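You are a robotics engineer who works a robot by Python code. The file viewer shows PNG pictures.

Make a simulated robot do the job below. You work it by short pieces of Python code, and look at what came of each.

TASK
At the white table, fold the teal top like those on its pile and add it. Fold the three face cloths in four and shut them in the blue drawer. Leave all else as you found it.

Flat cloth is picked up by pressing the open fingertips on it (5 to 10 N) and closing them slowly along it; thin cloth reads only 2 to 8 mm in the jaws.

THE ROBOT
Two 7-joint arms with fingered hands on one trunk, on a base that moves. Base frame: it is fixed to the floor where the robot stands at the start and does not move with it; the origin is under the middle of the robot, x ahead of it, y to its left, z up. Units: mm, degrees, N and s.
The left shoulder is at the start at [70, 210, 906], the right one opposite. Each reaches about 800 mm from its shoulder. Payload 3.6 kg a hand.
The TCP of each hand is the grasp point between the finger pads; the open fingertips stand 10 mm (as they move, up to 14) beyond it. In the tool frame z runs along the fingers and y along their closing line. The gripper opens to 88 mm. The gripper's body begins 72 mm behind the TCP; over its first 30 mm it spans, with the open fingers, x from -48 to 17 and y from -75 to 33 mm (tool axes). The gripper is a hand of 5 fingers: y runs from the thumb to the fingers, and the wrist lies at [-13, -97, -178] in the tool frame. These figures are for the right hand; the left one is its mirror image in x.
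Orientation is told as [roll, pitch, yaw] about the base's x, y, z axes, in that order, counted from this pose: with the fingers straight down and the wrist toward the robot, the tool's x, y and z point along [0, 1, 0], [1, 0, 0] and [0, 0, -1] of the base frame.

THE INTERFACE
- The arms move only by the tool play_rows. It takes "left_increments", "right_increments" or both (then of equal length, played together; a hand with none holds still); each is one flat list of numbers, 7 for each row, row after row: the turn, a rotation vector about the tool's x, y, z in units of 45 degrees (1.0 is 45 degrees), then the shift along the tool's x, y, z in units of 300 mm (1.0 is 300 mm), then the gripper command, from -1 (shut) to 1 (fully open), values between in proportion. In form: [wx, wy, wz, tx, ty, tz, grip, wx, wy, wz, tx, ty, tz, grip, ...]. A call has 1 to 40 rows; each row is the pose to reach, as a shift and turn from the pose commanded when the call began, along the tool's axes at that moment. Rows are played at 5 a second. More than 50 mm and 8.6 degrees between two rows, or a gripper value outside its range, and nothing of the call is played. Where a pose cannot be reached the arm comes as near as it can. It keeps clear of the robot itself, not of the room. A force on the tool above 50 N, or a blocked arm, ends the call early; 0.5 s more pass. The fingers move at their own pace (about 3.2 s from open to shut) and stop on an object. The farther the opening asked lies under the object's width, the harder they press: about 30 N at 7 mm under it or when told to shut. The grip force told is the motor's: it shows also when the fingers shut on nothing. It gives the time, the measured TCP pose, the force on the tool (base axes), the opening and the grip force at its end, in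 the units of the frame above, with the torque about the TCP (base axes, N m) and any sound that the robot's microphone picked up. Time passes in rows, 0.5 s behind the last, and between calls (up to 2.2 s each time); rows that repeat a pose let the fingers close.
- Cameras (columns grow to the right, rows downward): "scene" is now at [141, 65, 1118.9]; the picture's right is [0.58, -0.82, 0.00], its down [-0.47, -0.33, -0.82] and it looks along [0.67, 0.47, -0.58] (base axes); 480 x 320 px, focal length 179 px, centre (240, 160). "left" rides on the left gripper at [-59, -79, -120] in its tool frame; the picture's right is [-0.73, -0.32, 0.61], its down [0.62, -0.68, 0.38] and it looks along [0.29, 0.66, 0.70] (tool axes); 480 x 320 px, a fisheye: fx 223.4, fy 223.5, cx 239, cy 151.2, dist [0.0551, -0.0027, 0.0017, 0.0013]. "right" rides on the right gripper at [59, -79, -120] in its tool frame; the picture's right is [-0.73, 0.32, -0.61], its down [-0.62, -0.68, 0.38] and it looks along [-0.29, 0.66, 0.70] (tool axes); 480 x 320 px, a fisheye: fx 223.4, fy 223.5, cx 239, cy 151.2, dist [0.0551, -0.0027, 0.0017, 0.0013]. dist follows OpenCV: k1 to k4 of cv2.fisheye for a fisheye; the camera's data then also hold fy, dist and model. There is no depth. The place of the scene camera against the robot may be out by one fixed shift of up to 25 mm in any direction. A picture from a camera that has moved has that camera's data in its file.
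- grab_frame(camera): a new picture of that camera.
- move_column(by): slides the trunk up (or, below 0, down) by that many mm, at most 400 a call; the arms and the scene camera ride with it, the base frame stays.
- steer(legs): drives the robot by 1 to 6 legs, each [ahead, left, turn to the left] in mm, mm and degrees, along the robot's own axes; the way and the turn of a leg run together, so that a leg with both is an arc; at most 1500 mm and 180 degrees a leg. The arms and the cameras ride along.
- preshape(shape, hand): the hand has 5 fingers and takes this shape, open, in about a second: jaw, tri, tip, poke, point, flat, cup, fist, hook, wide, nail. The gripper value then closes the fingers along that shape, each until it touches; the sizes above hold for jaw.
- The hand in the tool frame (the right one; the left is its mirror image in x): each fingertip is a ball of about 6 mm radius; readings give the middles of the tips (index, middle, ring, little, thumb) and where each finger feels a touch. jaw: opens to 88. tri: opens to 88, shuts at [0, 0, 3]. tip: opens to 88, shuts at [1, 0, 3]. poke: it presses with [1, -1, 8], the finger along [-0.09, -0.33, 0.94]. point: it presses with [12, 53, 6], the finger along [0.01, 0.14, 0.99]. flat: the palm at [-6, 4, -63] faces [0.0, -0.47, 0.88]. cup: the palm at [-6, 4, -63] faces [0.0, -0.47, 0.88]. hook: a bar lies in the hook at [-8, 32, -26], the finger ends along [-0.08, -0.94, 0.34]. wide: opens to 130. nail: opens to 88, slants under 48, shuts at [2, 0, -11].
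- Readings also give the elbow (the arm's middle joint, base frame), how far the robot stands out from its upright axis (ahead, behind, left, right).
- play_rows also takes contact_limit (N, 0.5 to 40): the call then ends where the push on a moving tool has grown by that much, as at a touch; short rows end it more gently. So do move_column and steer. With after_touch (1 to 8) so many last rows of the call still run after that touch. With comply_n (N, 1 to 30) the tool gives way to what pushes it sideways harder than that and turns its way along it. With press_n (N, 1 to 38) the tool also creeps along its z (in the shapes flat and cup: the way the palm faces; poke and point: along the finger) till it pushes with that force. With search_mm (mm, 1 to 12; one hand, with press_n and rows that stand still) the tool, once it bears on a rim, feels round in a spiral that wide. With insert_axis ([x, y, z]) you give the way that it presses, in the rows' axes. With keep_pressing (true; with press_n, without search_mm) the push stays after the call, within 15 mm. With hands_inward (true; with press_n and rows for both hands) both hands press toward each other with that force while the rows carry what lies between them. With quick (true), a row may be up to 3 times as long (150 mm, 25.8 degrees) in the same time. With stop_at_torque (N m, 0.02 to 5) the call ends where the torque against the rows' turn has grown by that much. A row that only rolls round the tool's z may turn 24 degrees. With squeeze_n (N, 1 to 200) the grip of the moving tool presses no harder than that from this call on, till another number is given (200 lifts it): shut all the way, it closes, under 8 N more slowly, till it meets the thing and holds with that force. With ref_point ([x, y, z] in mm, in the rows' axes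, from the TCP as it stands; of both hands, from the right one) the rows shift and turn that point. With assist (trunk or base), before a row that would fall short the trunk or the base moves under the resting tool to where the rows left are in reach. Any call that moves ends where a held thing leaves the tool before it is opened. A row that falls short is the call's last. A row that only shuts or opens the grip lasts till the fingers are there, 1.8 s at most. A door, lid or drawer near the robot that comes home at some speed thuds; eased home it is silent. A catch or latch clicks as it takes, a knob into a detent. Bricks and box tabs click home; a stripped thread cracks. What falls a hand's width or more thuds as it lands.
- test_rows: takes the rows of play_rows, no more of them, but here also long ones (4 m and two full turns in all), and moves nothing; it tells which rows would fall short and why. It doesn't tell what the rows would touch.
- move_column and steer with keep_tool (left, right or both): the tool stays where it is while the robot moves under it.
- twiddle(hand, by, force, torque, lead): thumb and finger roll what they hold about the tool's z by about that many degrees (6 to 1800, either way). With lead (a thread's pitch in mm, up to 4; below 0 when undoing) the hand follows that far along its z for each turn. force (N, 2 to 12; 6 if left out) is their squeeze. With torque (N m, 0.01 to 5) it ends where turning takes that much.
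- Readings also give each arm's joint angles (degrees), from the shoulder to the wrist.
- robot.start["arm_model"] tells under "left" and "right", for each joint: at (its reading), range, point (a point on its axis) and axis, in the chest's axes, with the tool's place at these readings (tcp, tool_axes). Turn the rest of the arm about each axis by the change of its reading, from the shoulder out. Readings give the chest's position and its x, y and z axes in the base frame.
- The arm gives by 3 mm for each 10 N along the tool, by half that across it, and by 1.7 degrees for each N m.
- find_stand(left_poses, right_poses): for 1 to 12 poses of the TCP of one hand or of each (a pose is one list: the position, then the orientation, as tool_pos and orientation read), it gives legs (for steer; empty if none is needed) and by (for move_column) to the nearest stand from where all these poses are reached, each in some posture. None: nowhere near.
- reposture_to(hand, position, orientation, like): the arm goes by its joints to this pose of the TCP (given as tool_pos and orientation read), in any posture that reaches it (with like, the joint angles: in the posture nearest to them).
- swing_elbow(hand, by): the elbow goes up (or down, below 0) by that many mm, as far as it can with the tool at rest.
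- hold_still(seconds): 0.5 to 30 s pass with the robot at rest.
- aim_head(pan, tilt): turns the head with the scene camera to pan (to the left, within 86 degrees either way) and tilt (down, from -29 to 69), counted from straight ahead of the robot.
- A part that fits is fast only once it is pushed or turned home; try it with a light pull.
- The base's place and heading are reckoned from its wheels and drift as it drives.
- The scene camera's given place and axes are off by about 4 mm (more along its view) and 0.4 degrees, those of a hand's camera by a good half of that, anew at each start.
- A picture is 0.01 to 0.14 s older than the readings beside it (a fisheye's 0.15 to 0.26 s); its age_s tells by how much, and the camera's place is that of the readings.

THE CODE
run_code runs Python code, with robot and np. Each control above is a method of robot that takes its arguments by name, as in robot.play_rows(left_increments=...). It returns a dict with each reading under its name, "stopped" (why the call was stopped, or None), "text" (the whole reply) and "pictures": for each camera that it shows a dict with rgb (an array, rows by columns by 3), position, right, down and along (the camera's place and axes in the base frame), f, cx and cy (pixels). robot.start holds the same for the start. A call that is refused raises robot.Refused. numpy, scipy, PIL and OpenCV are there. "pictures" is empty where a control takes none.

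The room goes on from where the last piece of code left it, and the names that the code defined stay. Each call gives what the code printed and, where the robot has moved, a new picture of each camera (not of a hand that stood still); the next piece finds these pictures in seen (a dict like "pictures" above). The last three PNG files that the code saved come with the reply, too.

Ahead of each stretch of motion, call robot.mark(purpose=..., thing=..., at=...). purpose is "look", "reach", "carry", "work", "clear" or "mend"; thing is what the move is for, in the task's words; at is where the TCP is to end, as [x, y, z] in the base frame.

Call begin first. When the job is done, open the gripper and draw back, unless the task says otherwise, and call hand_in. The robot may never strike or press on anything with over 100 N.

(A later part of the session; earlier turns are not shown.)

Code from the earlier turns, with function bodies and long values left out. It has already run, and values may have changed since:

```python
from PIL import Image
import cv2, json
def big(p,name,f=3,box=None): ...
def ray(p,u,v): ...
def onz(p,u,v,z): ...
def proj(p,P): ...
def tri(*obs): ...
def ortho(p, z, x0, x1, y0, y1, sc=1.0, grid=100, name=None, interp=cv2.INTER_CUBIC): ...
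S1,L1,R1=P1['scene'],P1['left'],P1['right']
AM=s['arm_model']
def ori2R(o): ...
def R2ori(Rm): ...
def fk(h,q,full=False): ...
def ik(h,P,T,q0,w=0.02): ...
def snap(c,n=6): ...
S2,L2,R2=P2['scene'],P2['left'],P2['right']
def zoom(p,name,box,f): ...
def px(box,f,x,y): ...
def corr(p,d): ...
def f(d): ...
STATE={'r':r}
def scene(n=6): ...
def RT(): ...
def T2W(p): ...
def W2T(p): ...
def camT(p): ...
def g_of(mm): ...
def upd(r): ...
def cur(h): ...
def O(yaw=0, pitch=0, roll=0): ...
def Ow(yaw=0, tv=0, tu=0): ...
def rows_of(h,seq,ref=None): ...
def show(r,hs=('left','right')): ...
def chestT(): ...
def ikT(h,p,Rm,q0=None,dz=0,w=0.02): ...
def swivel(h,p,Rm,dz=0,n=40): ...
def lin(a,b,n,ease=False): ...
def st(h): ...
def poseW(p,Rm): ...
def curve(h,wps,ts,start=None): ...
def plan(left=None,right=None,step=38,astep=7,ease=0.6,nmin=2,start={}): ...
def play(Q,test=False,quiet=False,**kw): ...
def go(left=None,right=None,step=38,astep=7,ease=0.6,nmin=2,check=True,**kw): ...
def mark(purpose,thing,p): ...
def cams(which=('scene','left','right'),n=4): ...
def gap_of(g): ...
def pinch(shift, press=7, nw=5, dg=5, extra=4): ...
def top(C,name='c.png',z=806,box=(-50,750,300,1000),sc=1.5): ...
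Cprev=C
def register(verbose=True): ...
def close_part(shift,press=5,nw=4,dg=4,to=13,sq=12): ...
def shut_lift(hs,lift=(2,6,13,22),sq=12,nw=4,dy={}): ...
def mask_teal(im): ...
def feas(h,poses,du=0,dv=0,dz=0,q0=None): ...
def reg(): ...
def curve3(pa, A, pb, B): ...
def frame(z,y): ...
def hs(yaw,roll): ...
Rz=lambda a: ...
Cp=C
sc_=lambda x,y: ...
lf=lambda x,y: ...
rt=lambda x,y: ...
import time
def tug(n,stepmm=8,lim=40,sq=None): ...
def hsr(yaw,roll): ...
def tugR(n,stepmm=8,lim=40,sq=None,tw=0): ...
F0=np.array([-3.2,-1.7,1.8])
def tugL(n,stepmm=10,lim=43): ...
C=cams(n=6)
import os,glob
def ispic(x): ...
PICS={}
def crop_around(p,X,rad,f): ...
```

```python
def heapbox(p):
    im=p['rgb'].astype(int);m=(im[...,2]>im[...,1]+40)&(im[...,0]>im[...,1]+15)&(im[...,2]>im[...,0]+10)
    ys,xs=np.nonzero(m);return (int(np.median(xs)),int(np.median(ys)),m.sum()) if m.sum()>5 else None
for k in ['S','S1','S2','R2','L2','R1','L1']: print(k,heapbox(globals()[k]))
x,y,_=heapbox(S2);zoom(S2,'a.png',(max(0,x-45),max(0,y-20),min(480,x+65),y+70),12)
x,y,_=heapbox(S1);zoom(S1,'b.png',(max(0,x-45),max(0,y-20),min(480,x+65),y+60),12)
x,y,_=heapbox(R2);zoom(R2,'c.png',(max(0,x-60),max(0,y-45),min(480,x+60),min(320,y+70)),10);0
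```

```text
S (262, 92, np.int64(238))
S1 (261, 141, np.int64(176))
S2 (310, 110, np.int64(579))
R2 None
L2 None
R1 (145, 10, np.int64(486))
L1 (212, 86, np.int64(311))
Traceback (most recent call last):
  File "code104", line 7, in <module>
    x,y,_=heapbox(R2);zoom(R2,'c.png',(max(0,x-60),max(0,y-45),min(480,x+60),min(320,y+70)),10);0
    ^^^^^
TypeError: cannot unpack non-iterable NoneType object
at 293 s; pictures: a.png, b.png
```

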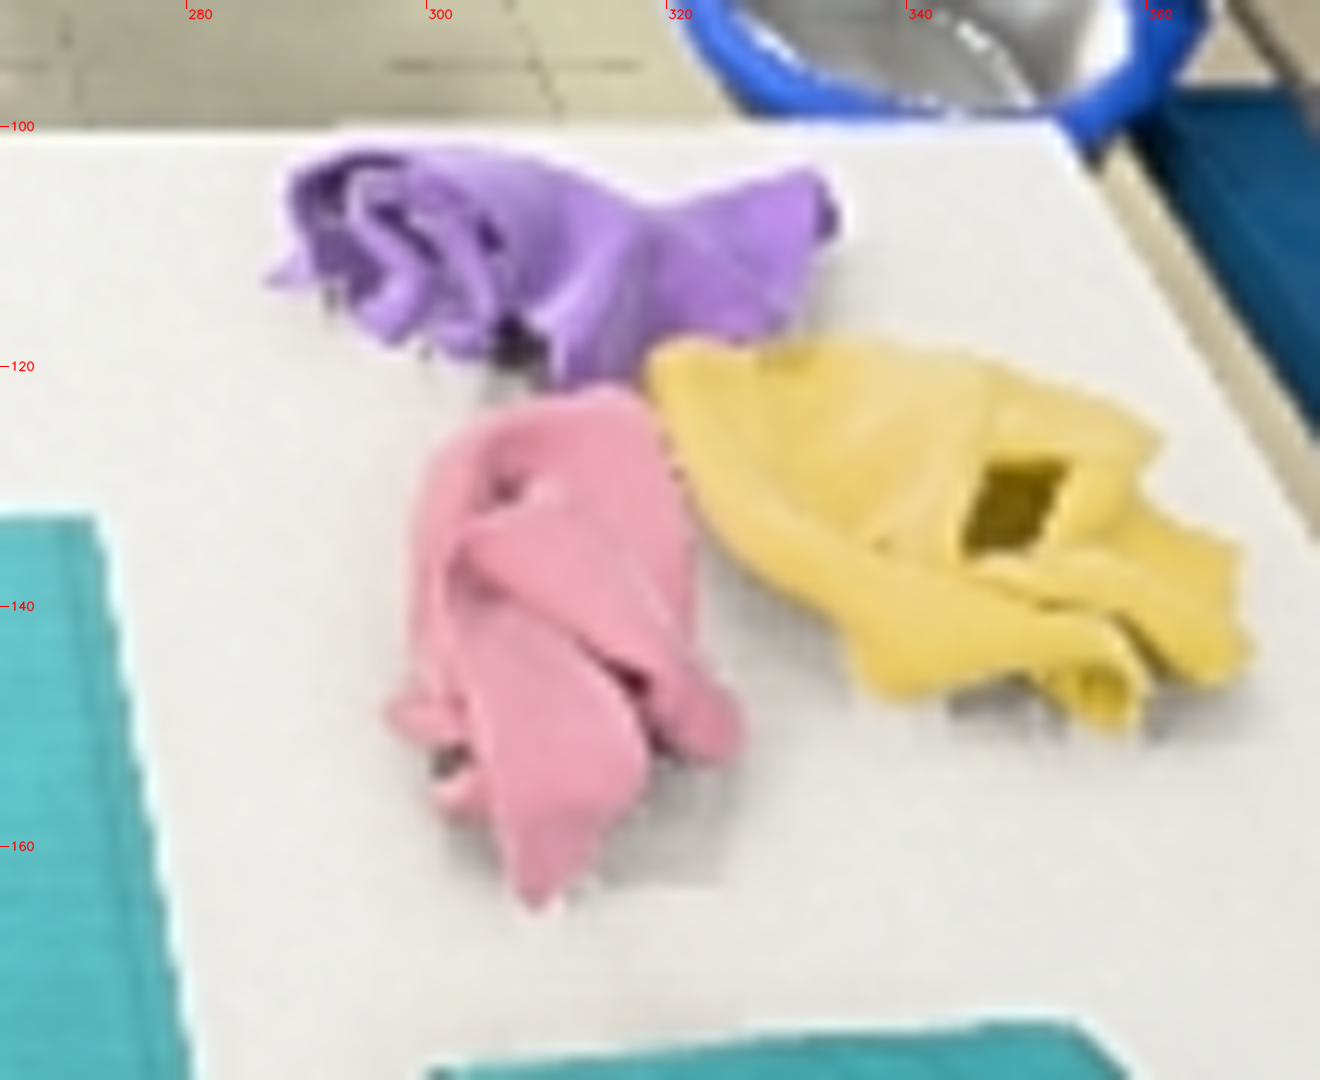

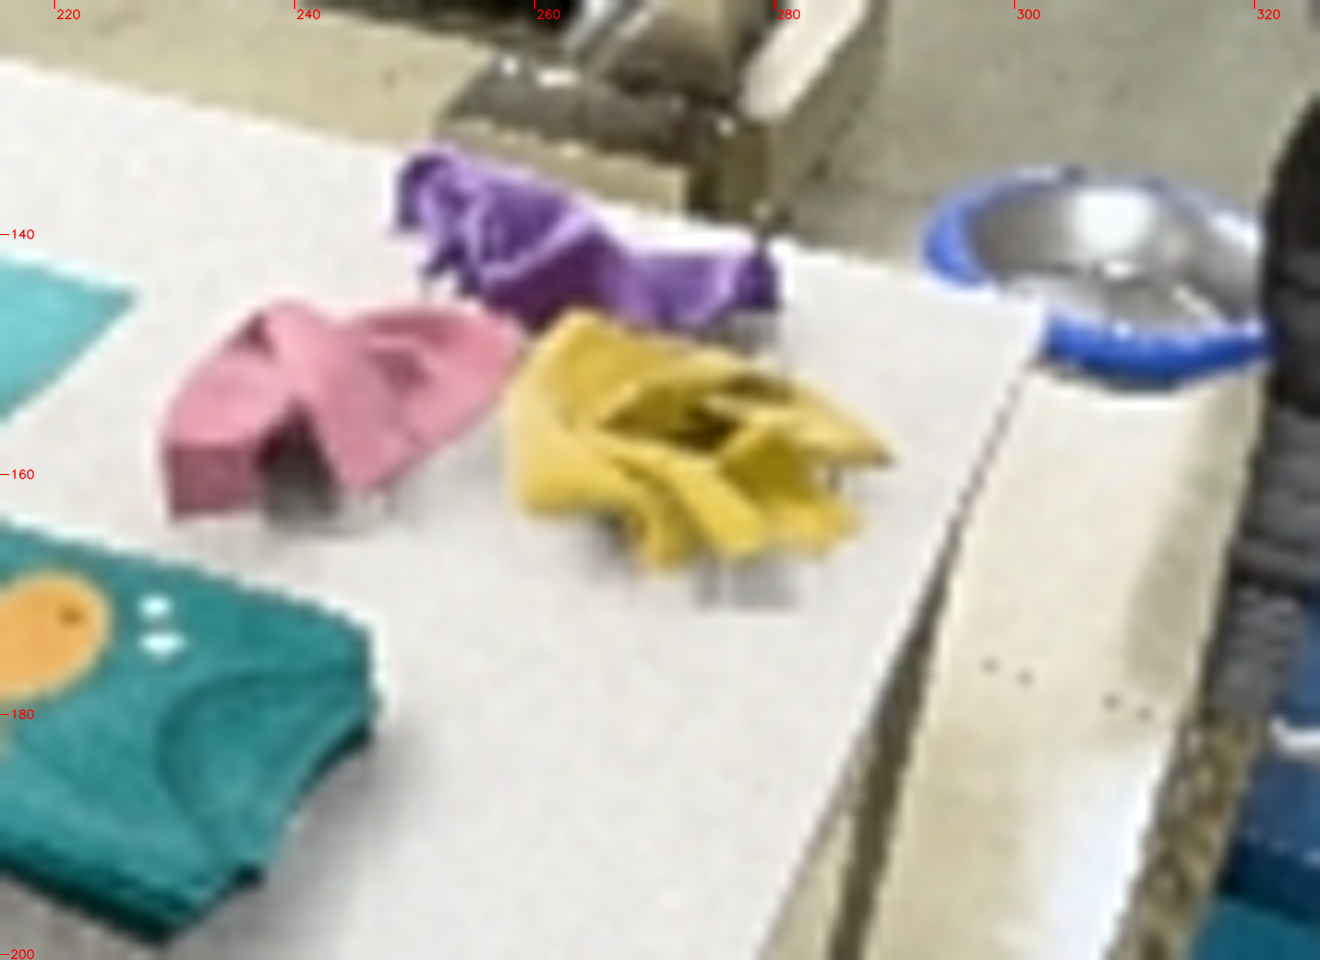

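```python
rows=[[0,0,0,0,0,0,-1.]]*5
r=upd(robot.play_rows(right_increments=[float(x) for q in rows for x in q],press_n=36,keep_pressing=True));show(r)
print(r['right_fingertips'])
def tugL2(n,stepmm=12,lim=41):
    last=0
    for i in range(n):
        pl,Rl=cur('left');pr,Rr=cur('right');d=(pl-pr)/np.linalg.norm(pl-pr)
        m=d+np.array([0,0.25,-0.22]);m/=np.linalg.norm(m)
        rows=[]
        for s in (stepmm/2,stepmm):
            t=Rl.T@(m*s)/300;rows+=[0,0,0,*t,-1.]
        r=upd(robot.play_rows(left_increments=[float(x) for x in rows]))
        Fl=np.array(r['left_wrist_force'])@RT()-F0;Fr=np.array(r['right_wrist_force'])@RT()
        t=-Fl@d
        print(i,cur('left')[0],'len',np.linalg.norm(cur('left')[0]-cur('right')[0]).round(0),'T',round(t,1),Fr.round(0),cur('right')[0],r['left_fingertips'][4],r['right_fingertips'][4],r['stopped'])
        if r['stopped'] or t<last-6 or t>lim: break
        last=t
tugL2(7)
C=cams(n=6)
zoom(C['scene'],'a.png',(80,0,360,220),5)
zoom(C['left'],'b.png',(190,150,400,320),6);0
```

```text
l [ 431.7  870.6 1198.8] [-47.7   0.4 -12.2] F [ -7.1 -11.   -7.8] gap 0.0 30.1 q [95, 54, -69, 52, 124, -78, 7]
r [301.5 526.4 811.7] [ 0.2 -1.7 30.2] F [ 3.8  6.8 35.5] gap 0.0 13.9 q [99, 14, -142, 104, 21, -34, 110]
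t 294.4 chest z 1185.2 left_mean force: [-5.64, -11.99, -8.11] | right_mean force: [2.39, 7.13, 32.5] | right_still pressing with: 36 | right joints allow a turn about the tool's z of: [130.0, -130.0]
[[5.4, 7.7, 4.6], [-8.8, 3.2, 3.0], [-23.1, -1.5, -0.3], [-36.4, -0.1, -10.0], [-0.1, 3.7, 0.0]]
0 [ 434.3  877.  1201.3] len 541.0 T 25.0 [ 4. 10. 36.] [301.4 526.1 811.7] [0.6, 6.7, -0.5] [-0.1, 3.7, 0.0] None
1 [ 437.5  887.7 1206.3] len 551.0 T 26.7 [ 4. 12. 35.] [301.5 527.4 812. ] [0.6, 6.7, -0.5] [-0.1, 3.7, 0.0] None
2 [ 440.7  897.1 1210.7] len 560.0 T 31.0 [ 5. 17. 36.] [301.8 529.1 812.8] [0.6, 6.7, -0.5] [1.5, 6.4, -0.8] None
3 [ 441.5  900.7 1213.3] len 564.0 T 29.4 [ 7. 14. 36.] [303.1 528.3 812.7] [0.8, 8.2, -1.9] [1.8, 12.1, -4.1] None
4 [ 441.5  902.6 1214.4] len 566.0 T 30.4 [ 6. 15. 36.] [302.7 528.6 812.7] [0.8, 8.2, -1.9] [2.1, 15.0, -3.3] None
5 [ 440.9  904.8 1215.3] len 568.0 T 31.3 [ 6. 15. 36.] [302.6 528.8 812.7] [0.8, 8.2, -1.9] [1.8, 15.1, -3.7] None
6 [ 440.7  907.1 1216.7] len 571.0 T 29.0 [ 6. 15. 36.] [302.6 528.8 812.5] [0.8, 8.2, -1.9] [1.8, 15.1, -3.7] None
at 303 s; pictures: scene, right, left, a.png, b.png
```

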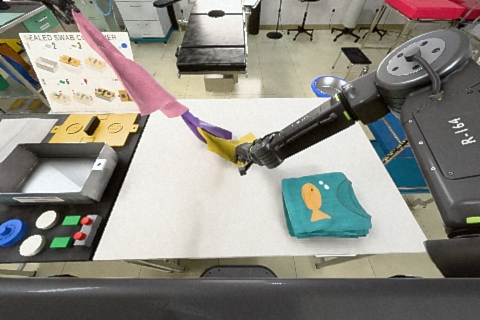

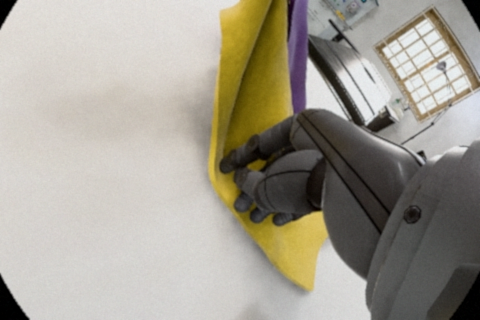

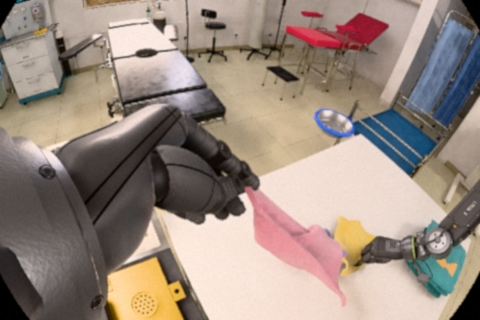

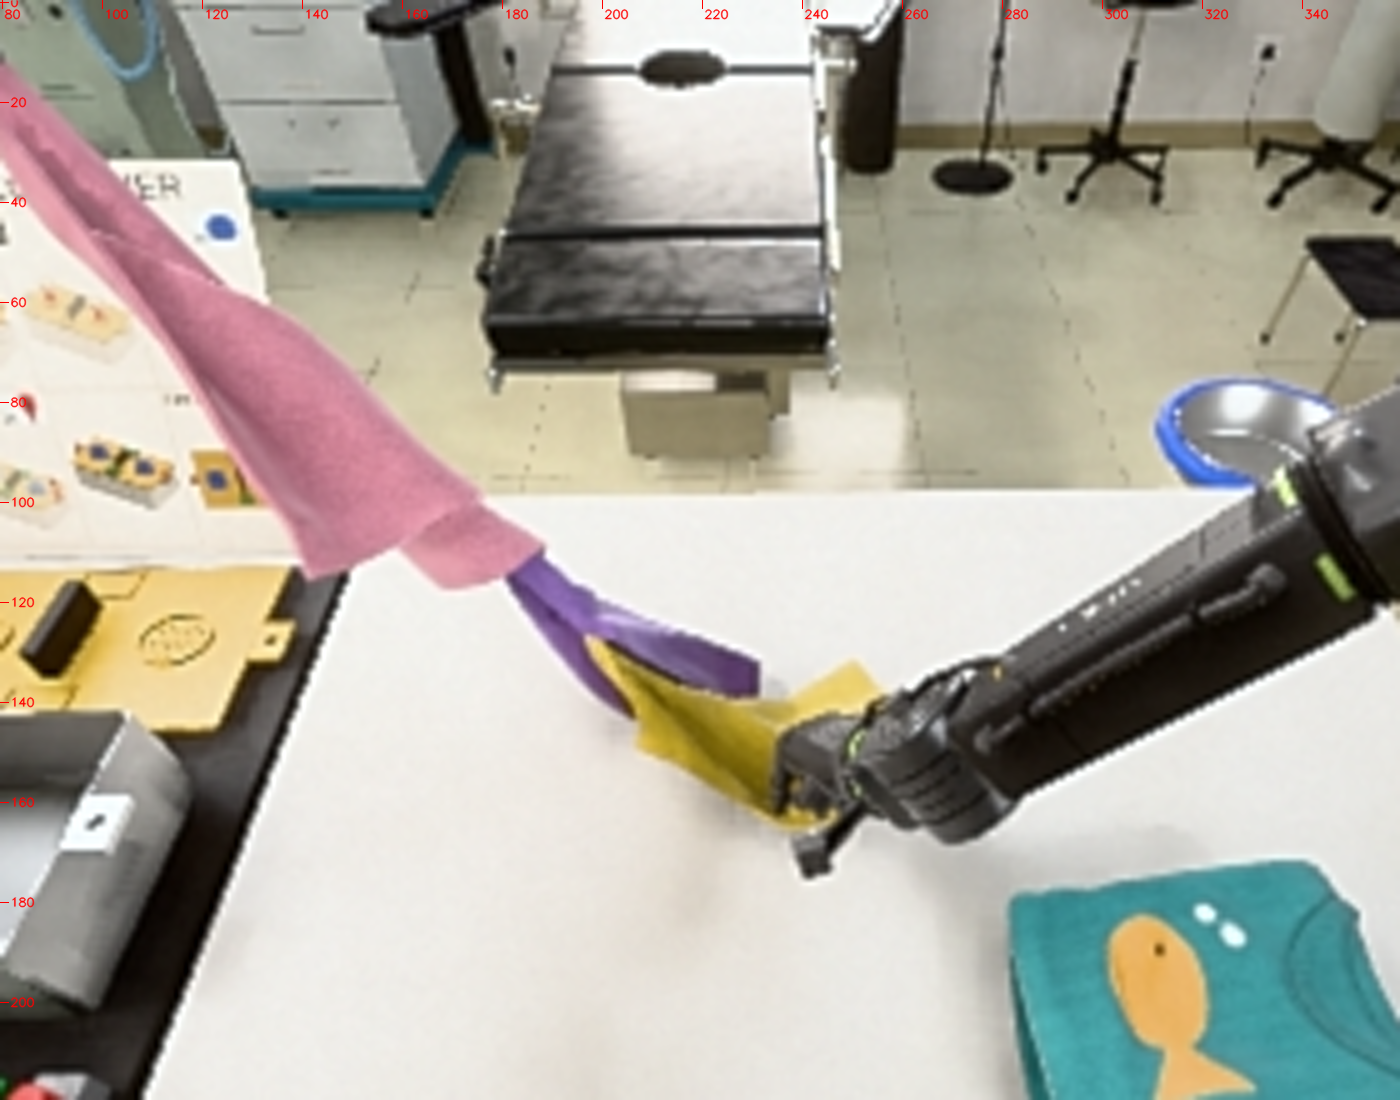

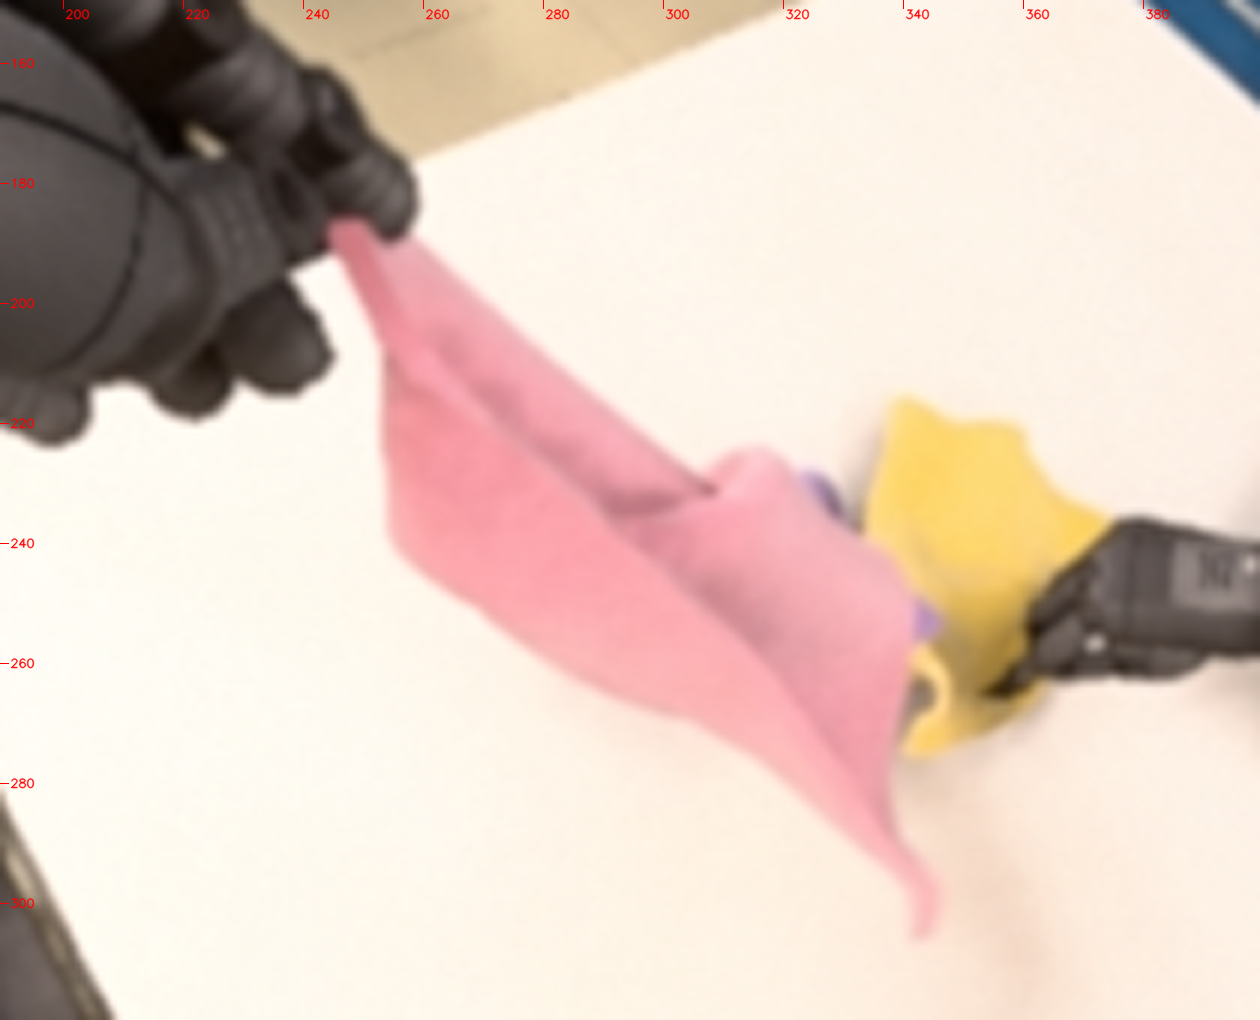

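```python
mark('carry','pink face cloth (ease off, let it hang)',(385,760,1130))
r=go(left=[((415,835,1160),hs(-10,-50),-1.),((385,770,1130),hs(-4,-54),-1.)],step=30)
mark('clear','yellow face cloth',(300,560,940))
r=go(right=[((300,528,850),Ow(30,0,0),g_of(8)),((300,560,940),hs(10,40),g_of(28))],step=32,squeeze_n=14)
print(r['left_fingertips'],r['right_fingertips'])
C=cams(n=12)
zoom(C['scene'],'a.png',(110,40,330,200),6)
zoom(C['left'],'b.png',(150,150,380,320),6)
zoom(C['right'],'c.png',(0,0,400,320),3.5 if False else 3);0
```

```text
TEST 6 ['every row is in reach']
l [ 386.   776.2 1137.8] [-54.3  -0.8  -3.5] F [-4.9 -1.8  1.8] gap 0.0 29.7 q [110, 69, -107, 95, 135, -36, 23]
t 304.9 chest z 1185.7 right_still pressing with: 36 | left joints allow a turn about the tool's z of: [80.0, -90.0]
TEST 9 ['every row is in reach']
r [299.4 557.8 923.5] [38.9  1.2  9.9] F [ 1.  -0.5 -0.9] gap 28.6 0.1 q [89, 38, -113, 113, 34, -28, 113]
t 307.4 chest z 1185.6 right joints allow a turn about the tool's z of: [150.0, -130.0]
[[-4.7, -2.1, 3.0], [7.8, -6.9, -2.5], [22.3, -0.7, -0.4], [35.3, -0.1, -9.5], [1.4, 12.7, -4.8]] [[5.1, 19.9, 3.2], [-8.3, 19.7, 3.4], [-23.0, 19.8, -0.2], [-35.9, 22.0, -9.9], [0.2, -21.0, 2.7]]
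at 308 s; pictures: scene, right, left, a.png, b.png, c.png
```

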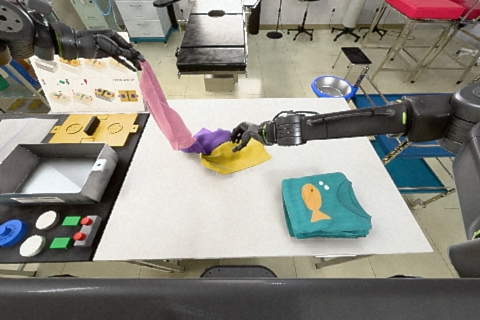

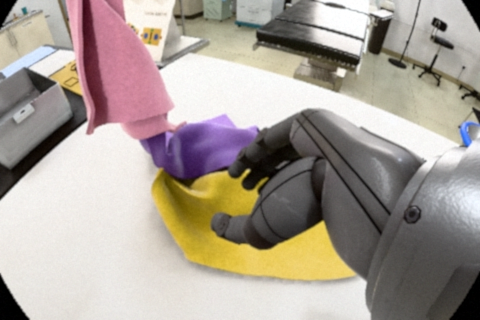

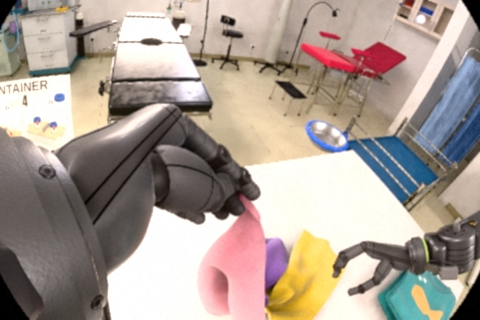

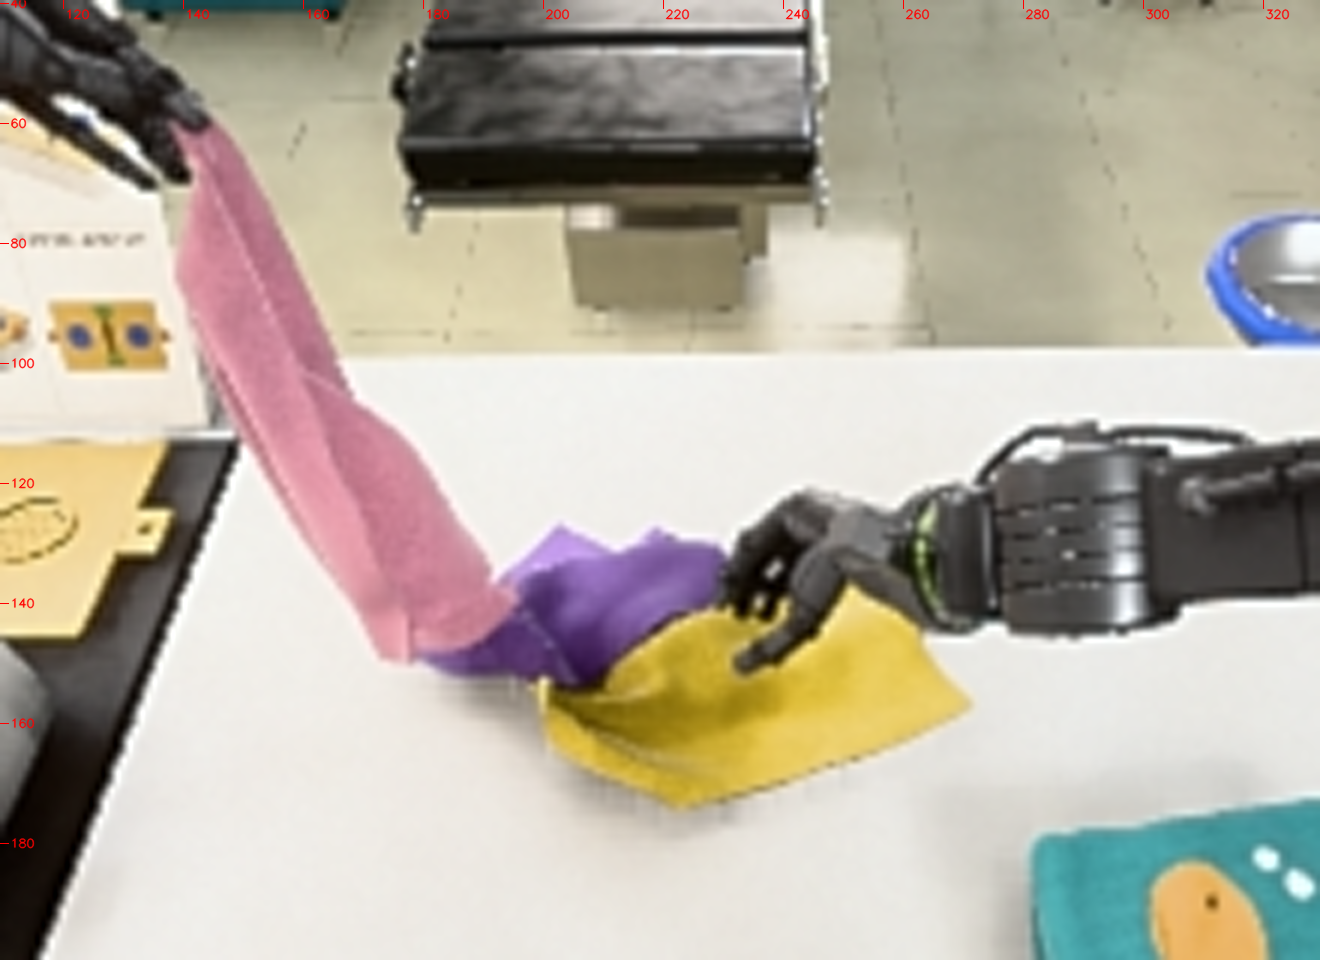

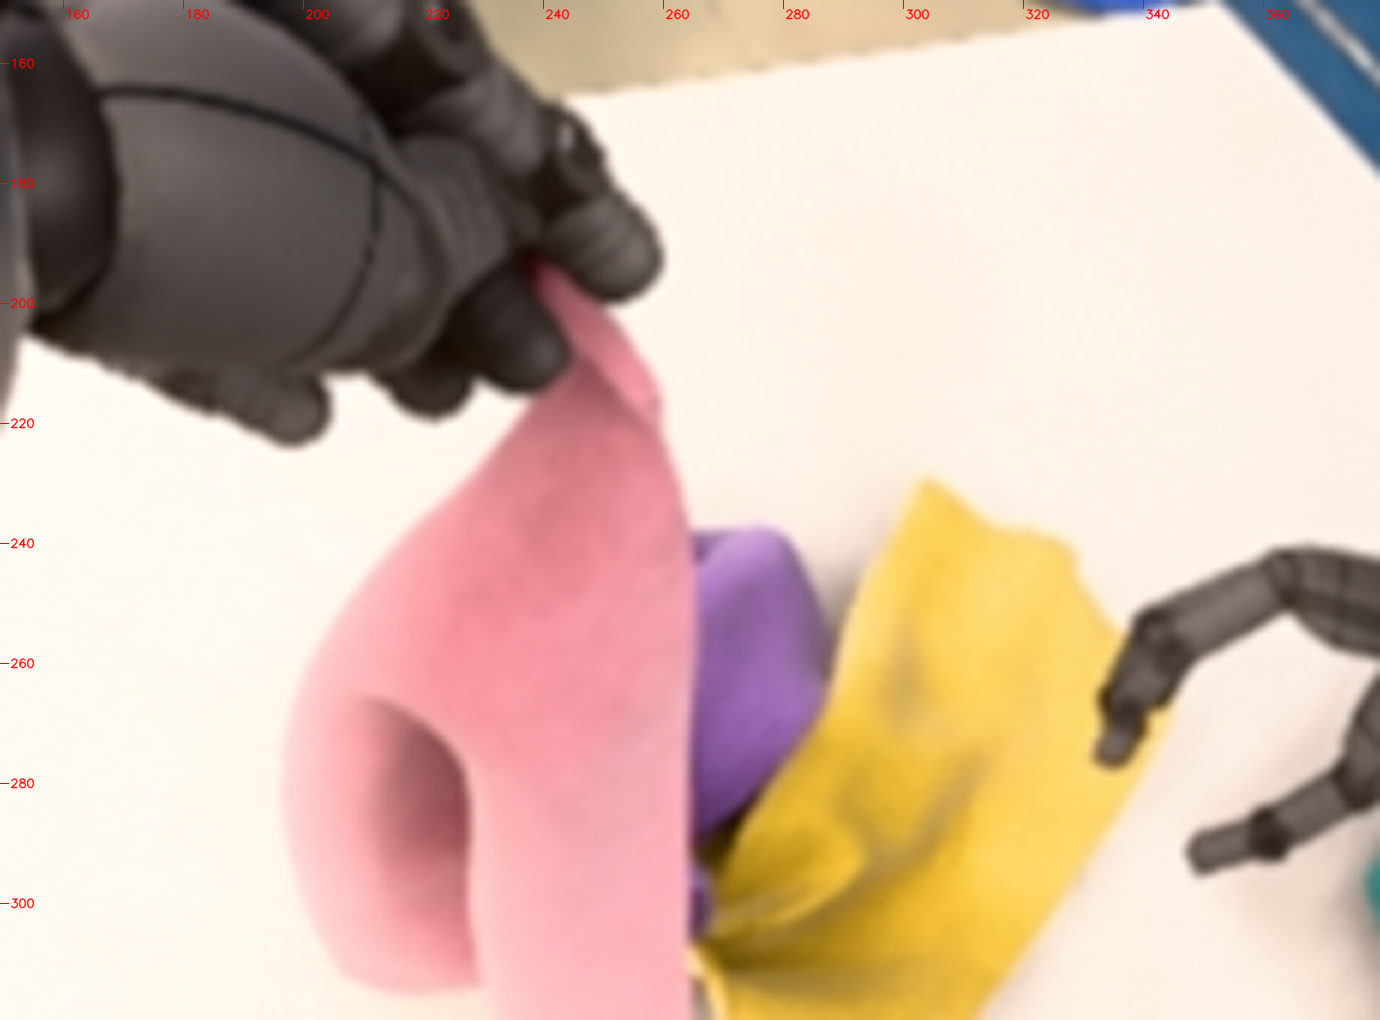

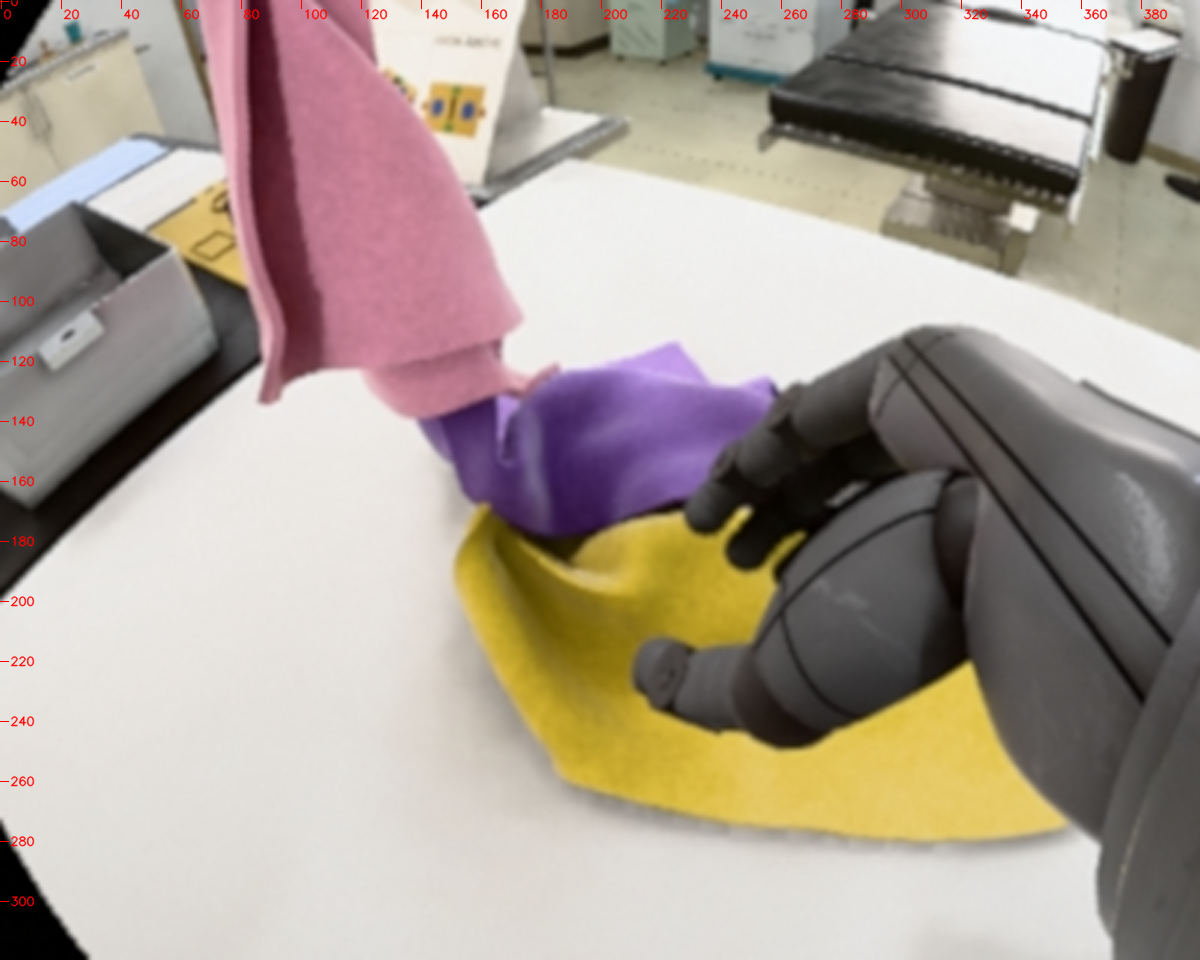

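```python
Lw=[((372,765,1132),hs(25,-58),-1.),((350,745,1128),hs(75,-62),-1.)]
print(feas('left',[w[:2] for w in Lw]))
print(np.array(AM['left']['range']).round())
Q=plan(left=Lw,step=30);play(Q,test=True)
print(STATE['r']['left_elbow'],W2T(STATE['r']['left_elbow']))
```

```text
[(0, 0, 120, 23), (21, 12, 132, 2)]
[[ -66.  170.]
 [ -23.  147.]
 [-147.  147.]
 [   2.  144.]
 [-164.  164.]
 [ -81.   81.]
 [-172.  172.]]
TEST 13 ['left hand would fall short: row 11, 12, 13 (row 11: joint 6, 7 at its end (1 is at the shoulder); short by 4.0 mm and 6.0 degrees; another posture of the arm reaches the last pose; with assist the robot looks for a place from which the rows are in reach)']
[435.0, 1230.0, 1224.0] [  22.  1035.3 1224. ]
at 308 s; pictures: scene
```

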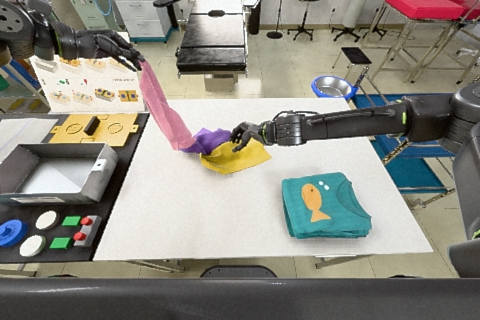

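```python
Lw=[((368,730,1132),O(-22,-12,-42),-1.),((350,675,1128),O(-42,-26,-26),-1.)]
Rw=[((360,520,945),hs(12,45),g_of(28)),((455,520,950),hs(25,52),g_of(30))]
print(feas('left',[w[:2] for w in Lw]),feas('right',[w[:2] for w in Rw]))
mark('reach','pink face cloth (second corner)',(455,520,950))
r=go(left=Lw,right=Rw,step=30)
C=cams(n=12)
zoom(C['scene'],'a.png',(130,40,330,200),6)
zoom(C['left'],'b.png',(130,130,380,320),5)
zoom(C['right'],'c.png',(0,0,340,320),3);0
```

```text
[(0, 0, 97, 27), (0, 0, 103, 28)] [(0, 0, 98, 18), (0, 0, 48, 6)]
TEST 8 ['every row is in reach']
l [ 349.6  675.6 1127.4] [-26.5 -25.7 -41.4] F [-3.6 -1.2  2.3] gap 0.0 30.5 q [102, 63, -98, 104, 136, -32, -19]
r [454.6 520.6 949.8] [51.9  0.1 24.9] F [ 0.9 -0.7 -1.1] gap 30.8 0.0 q [96, 14, -142, 51, 32, 44, 137]
t 310.6 chest z 1183.1 left joints allow a turn about the tool's z of: [60.0, -150.0] | right joints allow a turn about the tool's z of: [20.0, -20.0]
at 311 s; pictures: scene, right, left, a.png, b.png, c.png
```

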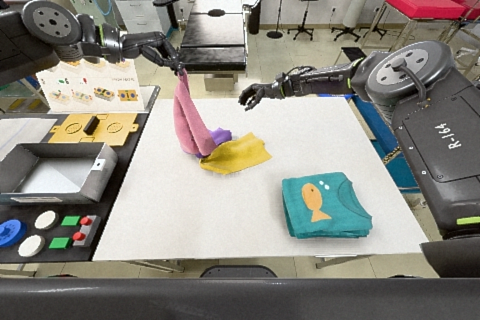

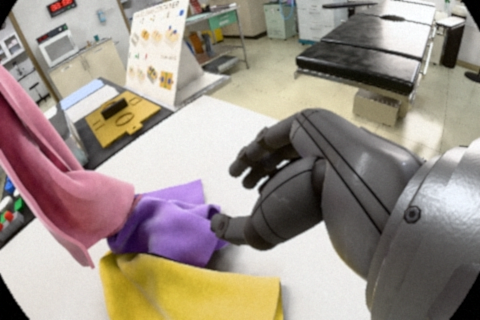

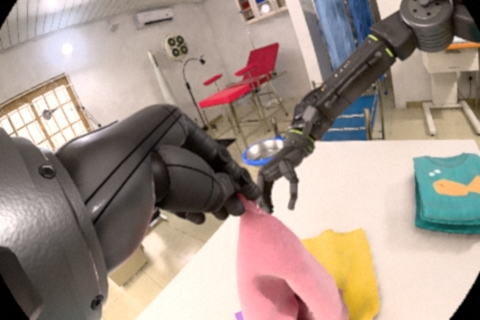

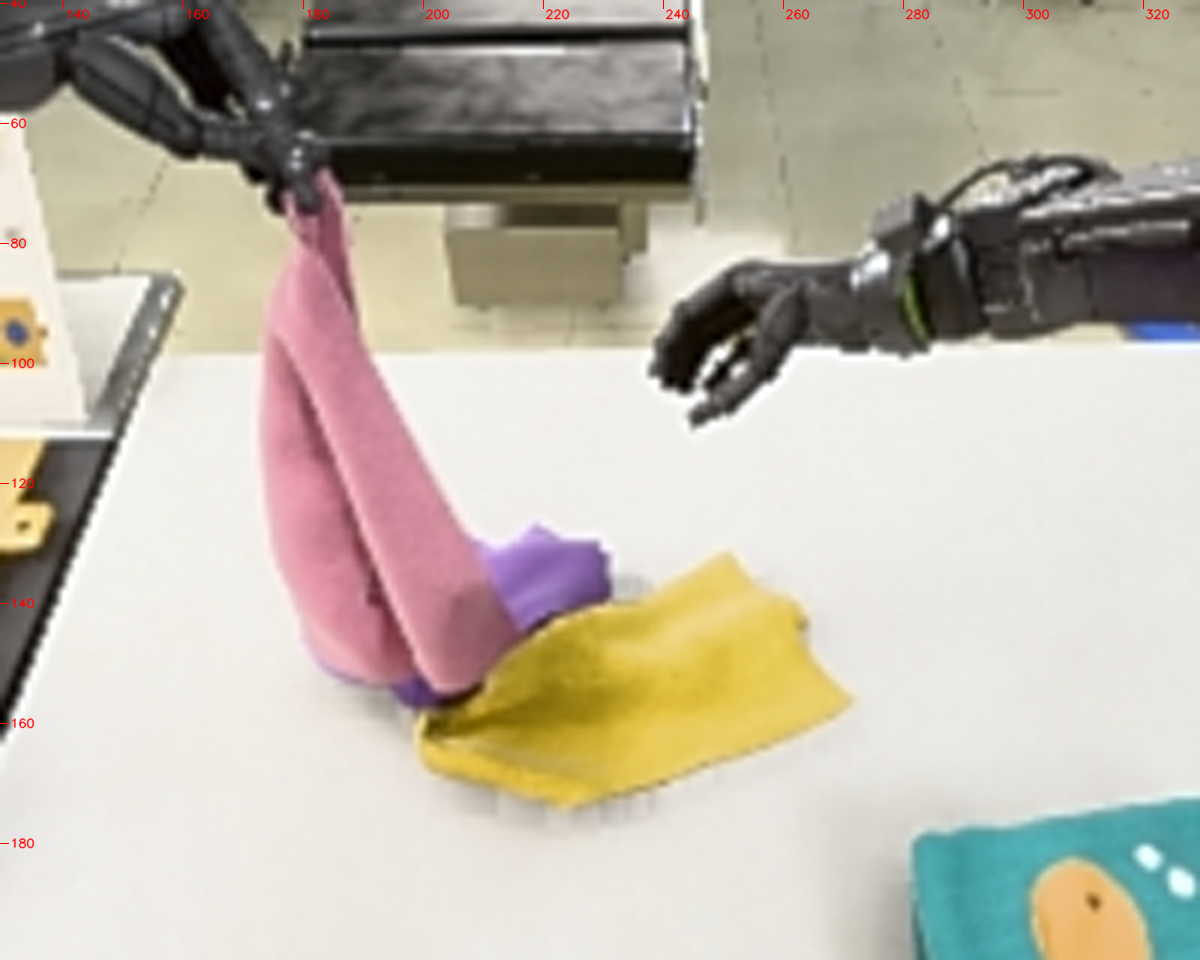

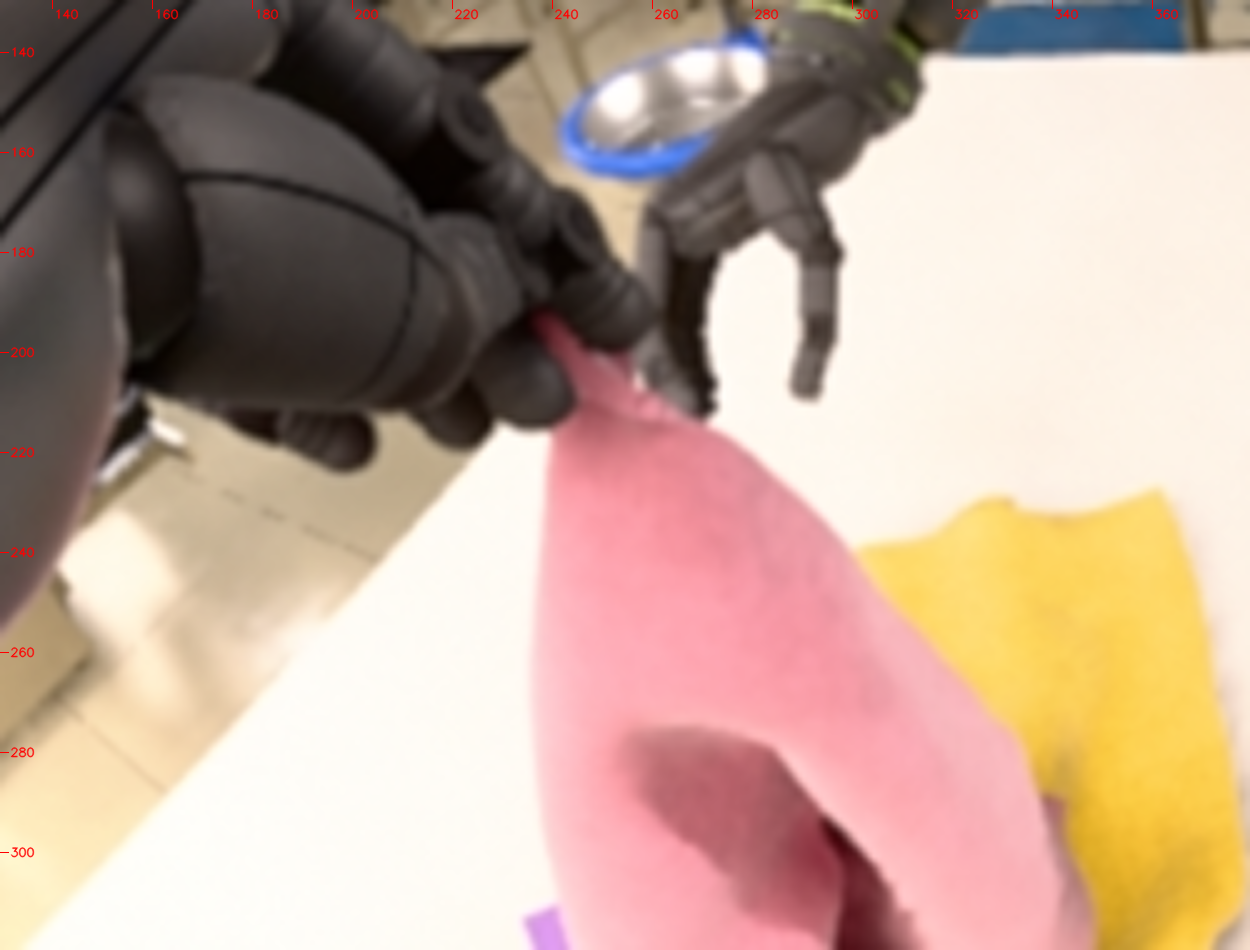

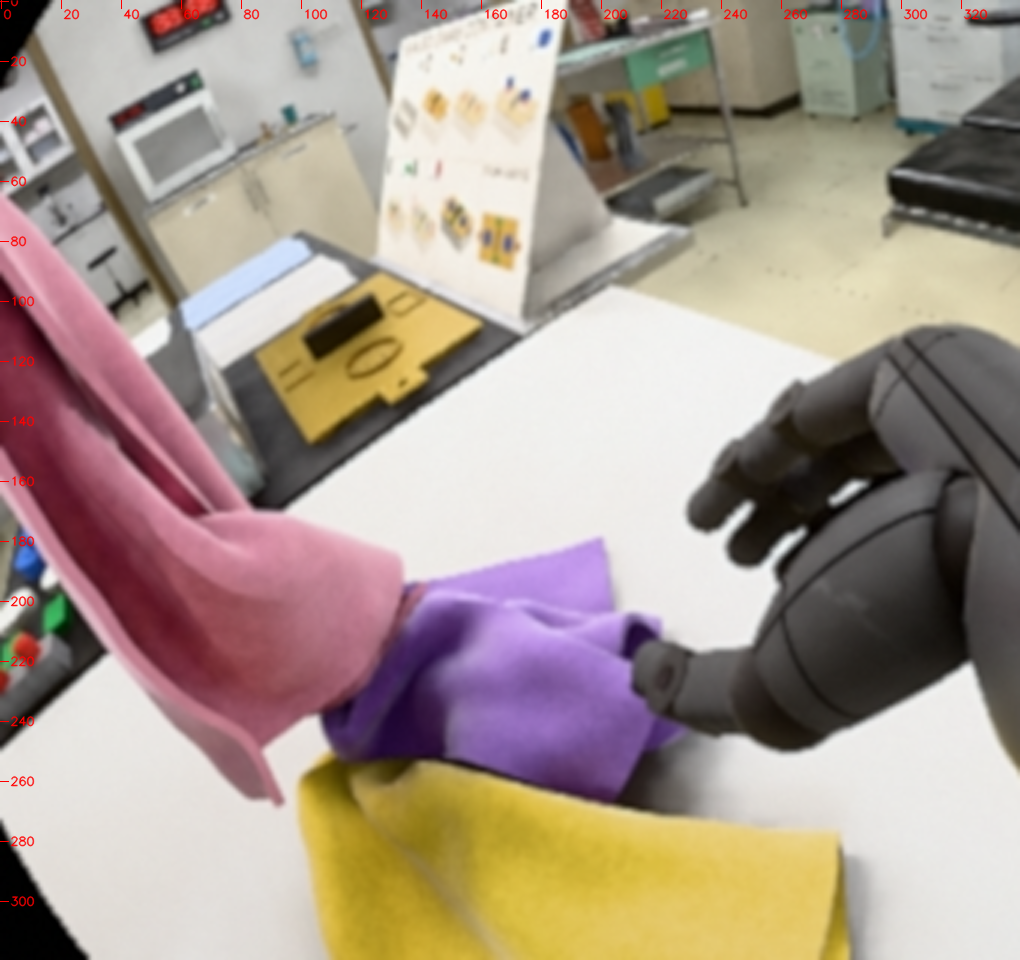

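```python
zoom(C['scene'],'a.png',(170,100,240,170),15)
zoom(C['right'],'b.png',(10,170,150,290),9)
for s in [(216,146),(203,155),(210,153)]: print(s,tri((C['right'],92,267),(C['scene'],*s)))
o,d=ray(C['right'],92,267);pl=cur('left')[0]
for t in range(120,260,20): X=o+d*t;print(X.round(0),np.linalg.norm(X-pl).round(0),proj(C['scene'],X).round(1))
```

```text
(216, 146) (array([316.6, 611.3, 893. ]), [2.4, 2.4])
(203, 155) (array([300.1, 653.2, 858.9]), [9.1, 9.1])
(210, 153) (array([304.9, 633.4, 870.4]), [2.4, 2.4])
[367. 512. 991.] 214.0 [246.6 113. ]
[360. 525. 977.] 213.0 [242.3 117.9]
[353. 539. 964.] 213.0 [238.1 122.8]
[346. 552. 951.] 216.0 [234.  127.5]
[339. 565. 937.] 220.0 [230.  132.1]
[332. 578. 924.] 226.0 [226.1 136.6]
[325. 591. 910.] 234.0 [222.3 141. ]
at 311 s; pictures: a.png, b.png
```

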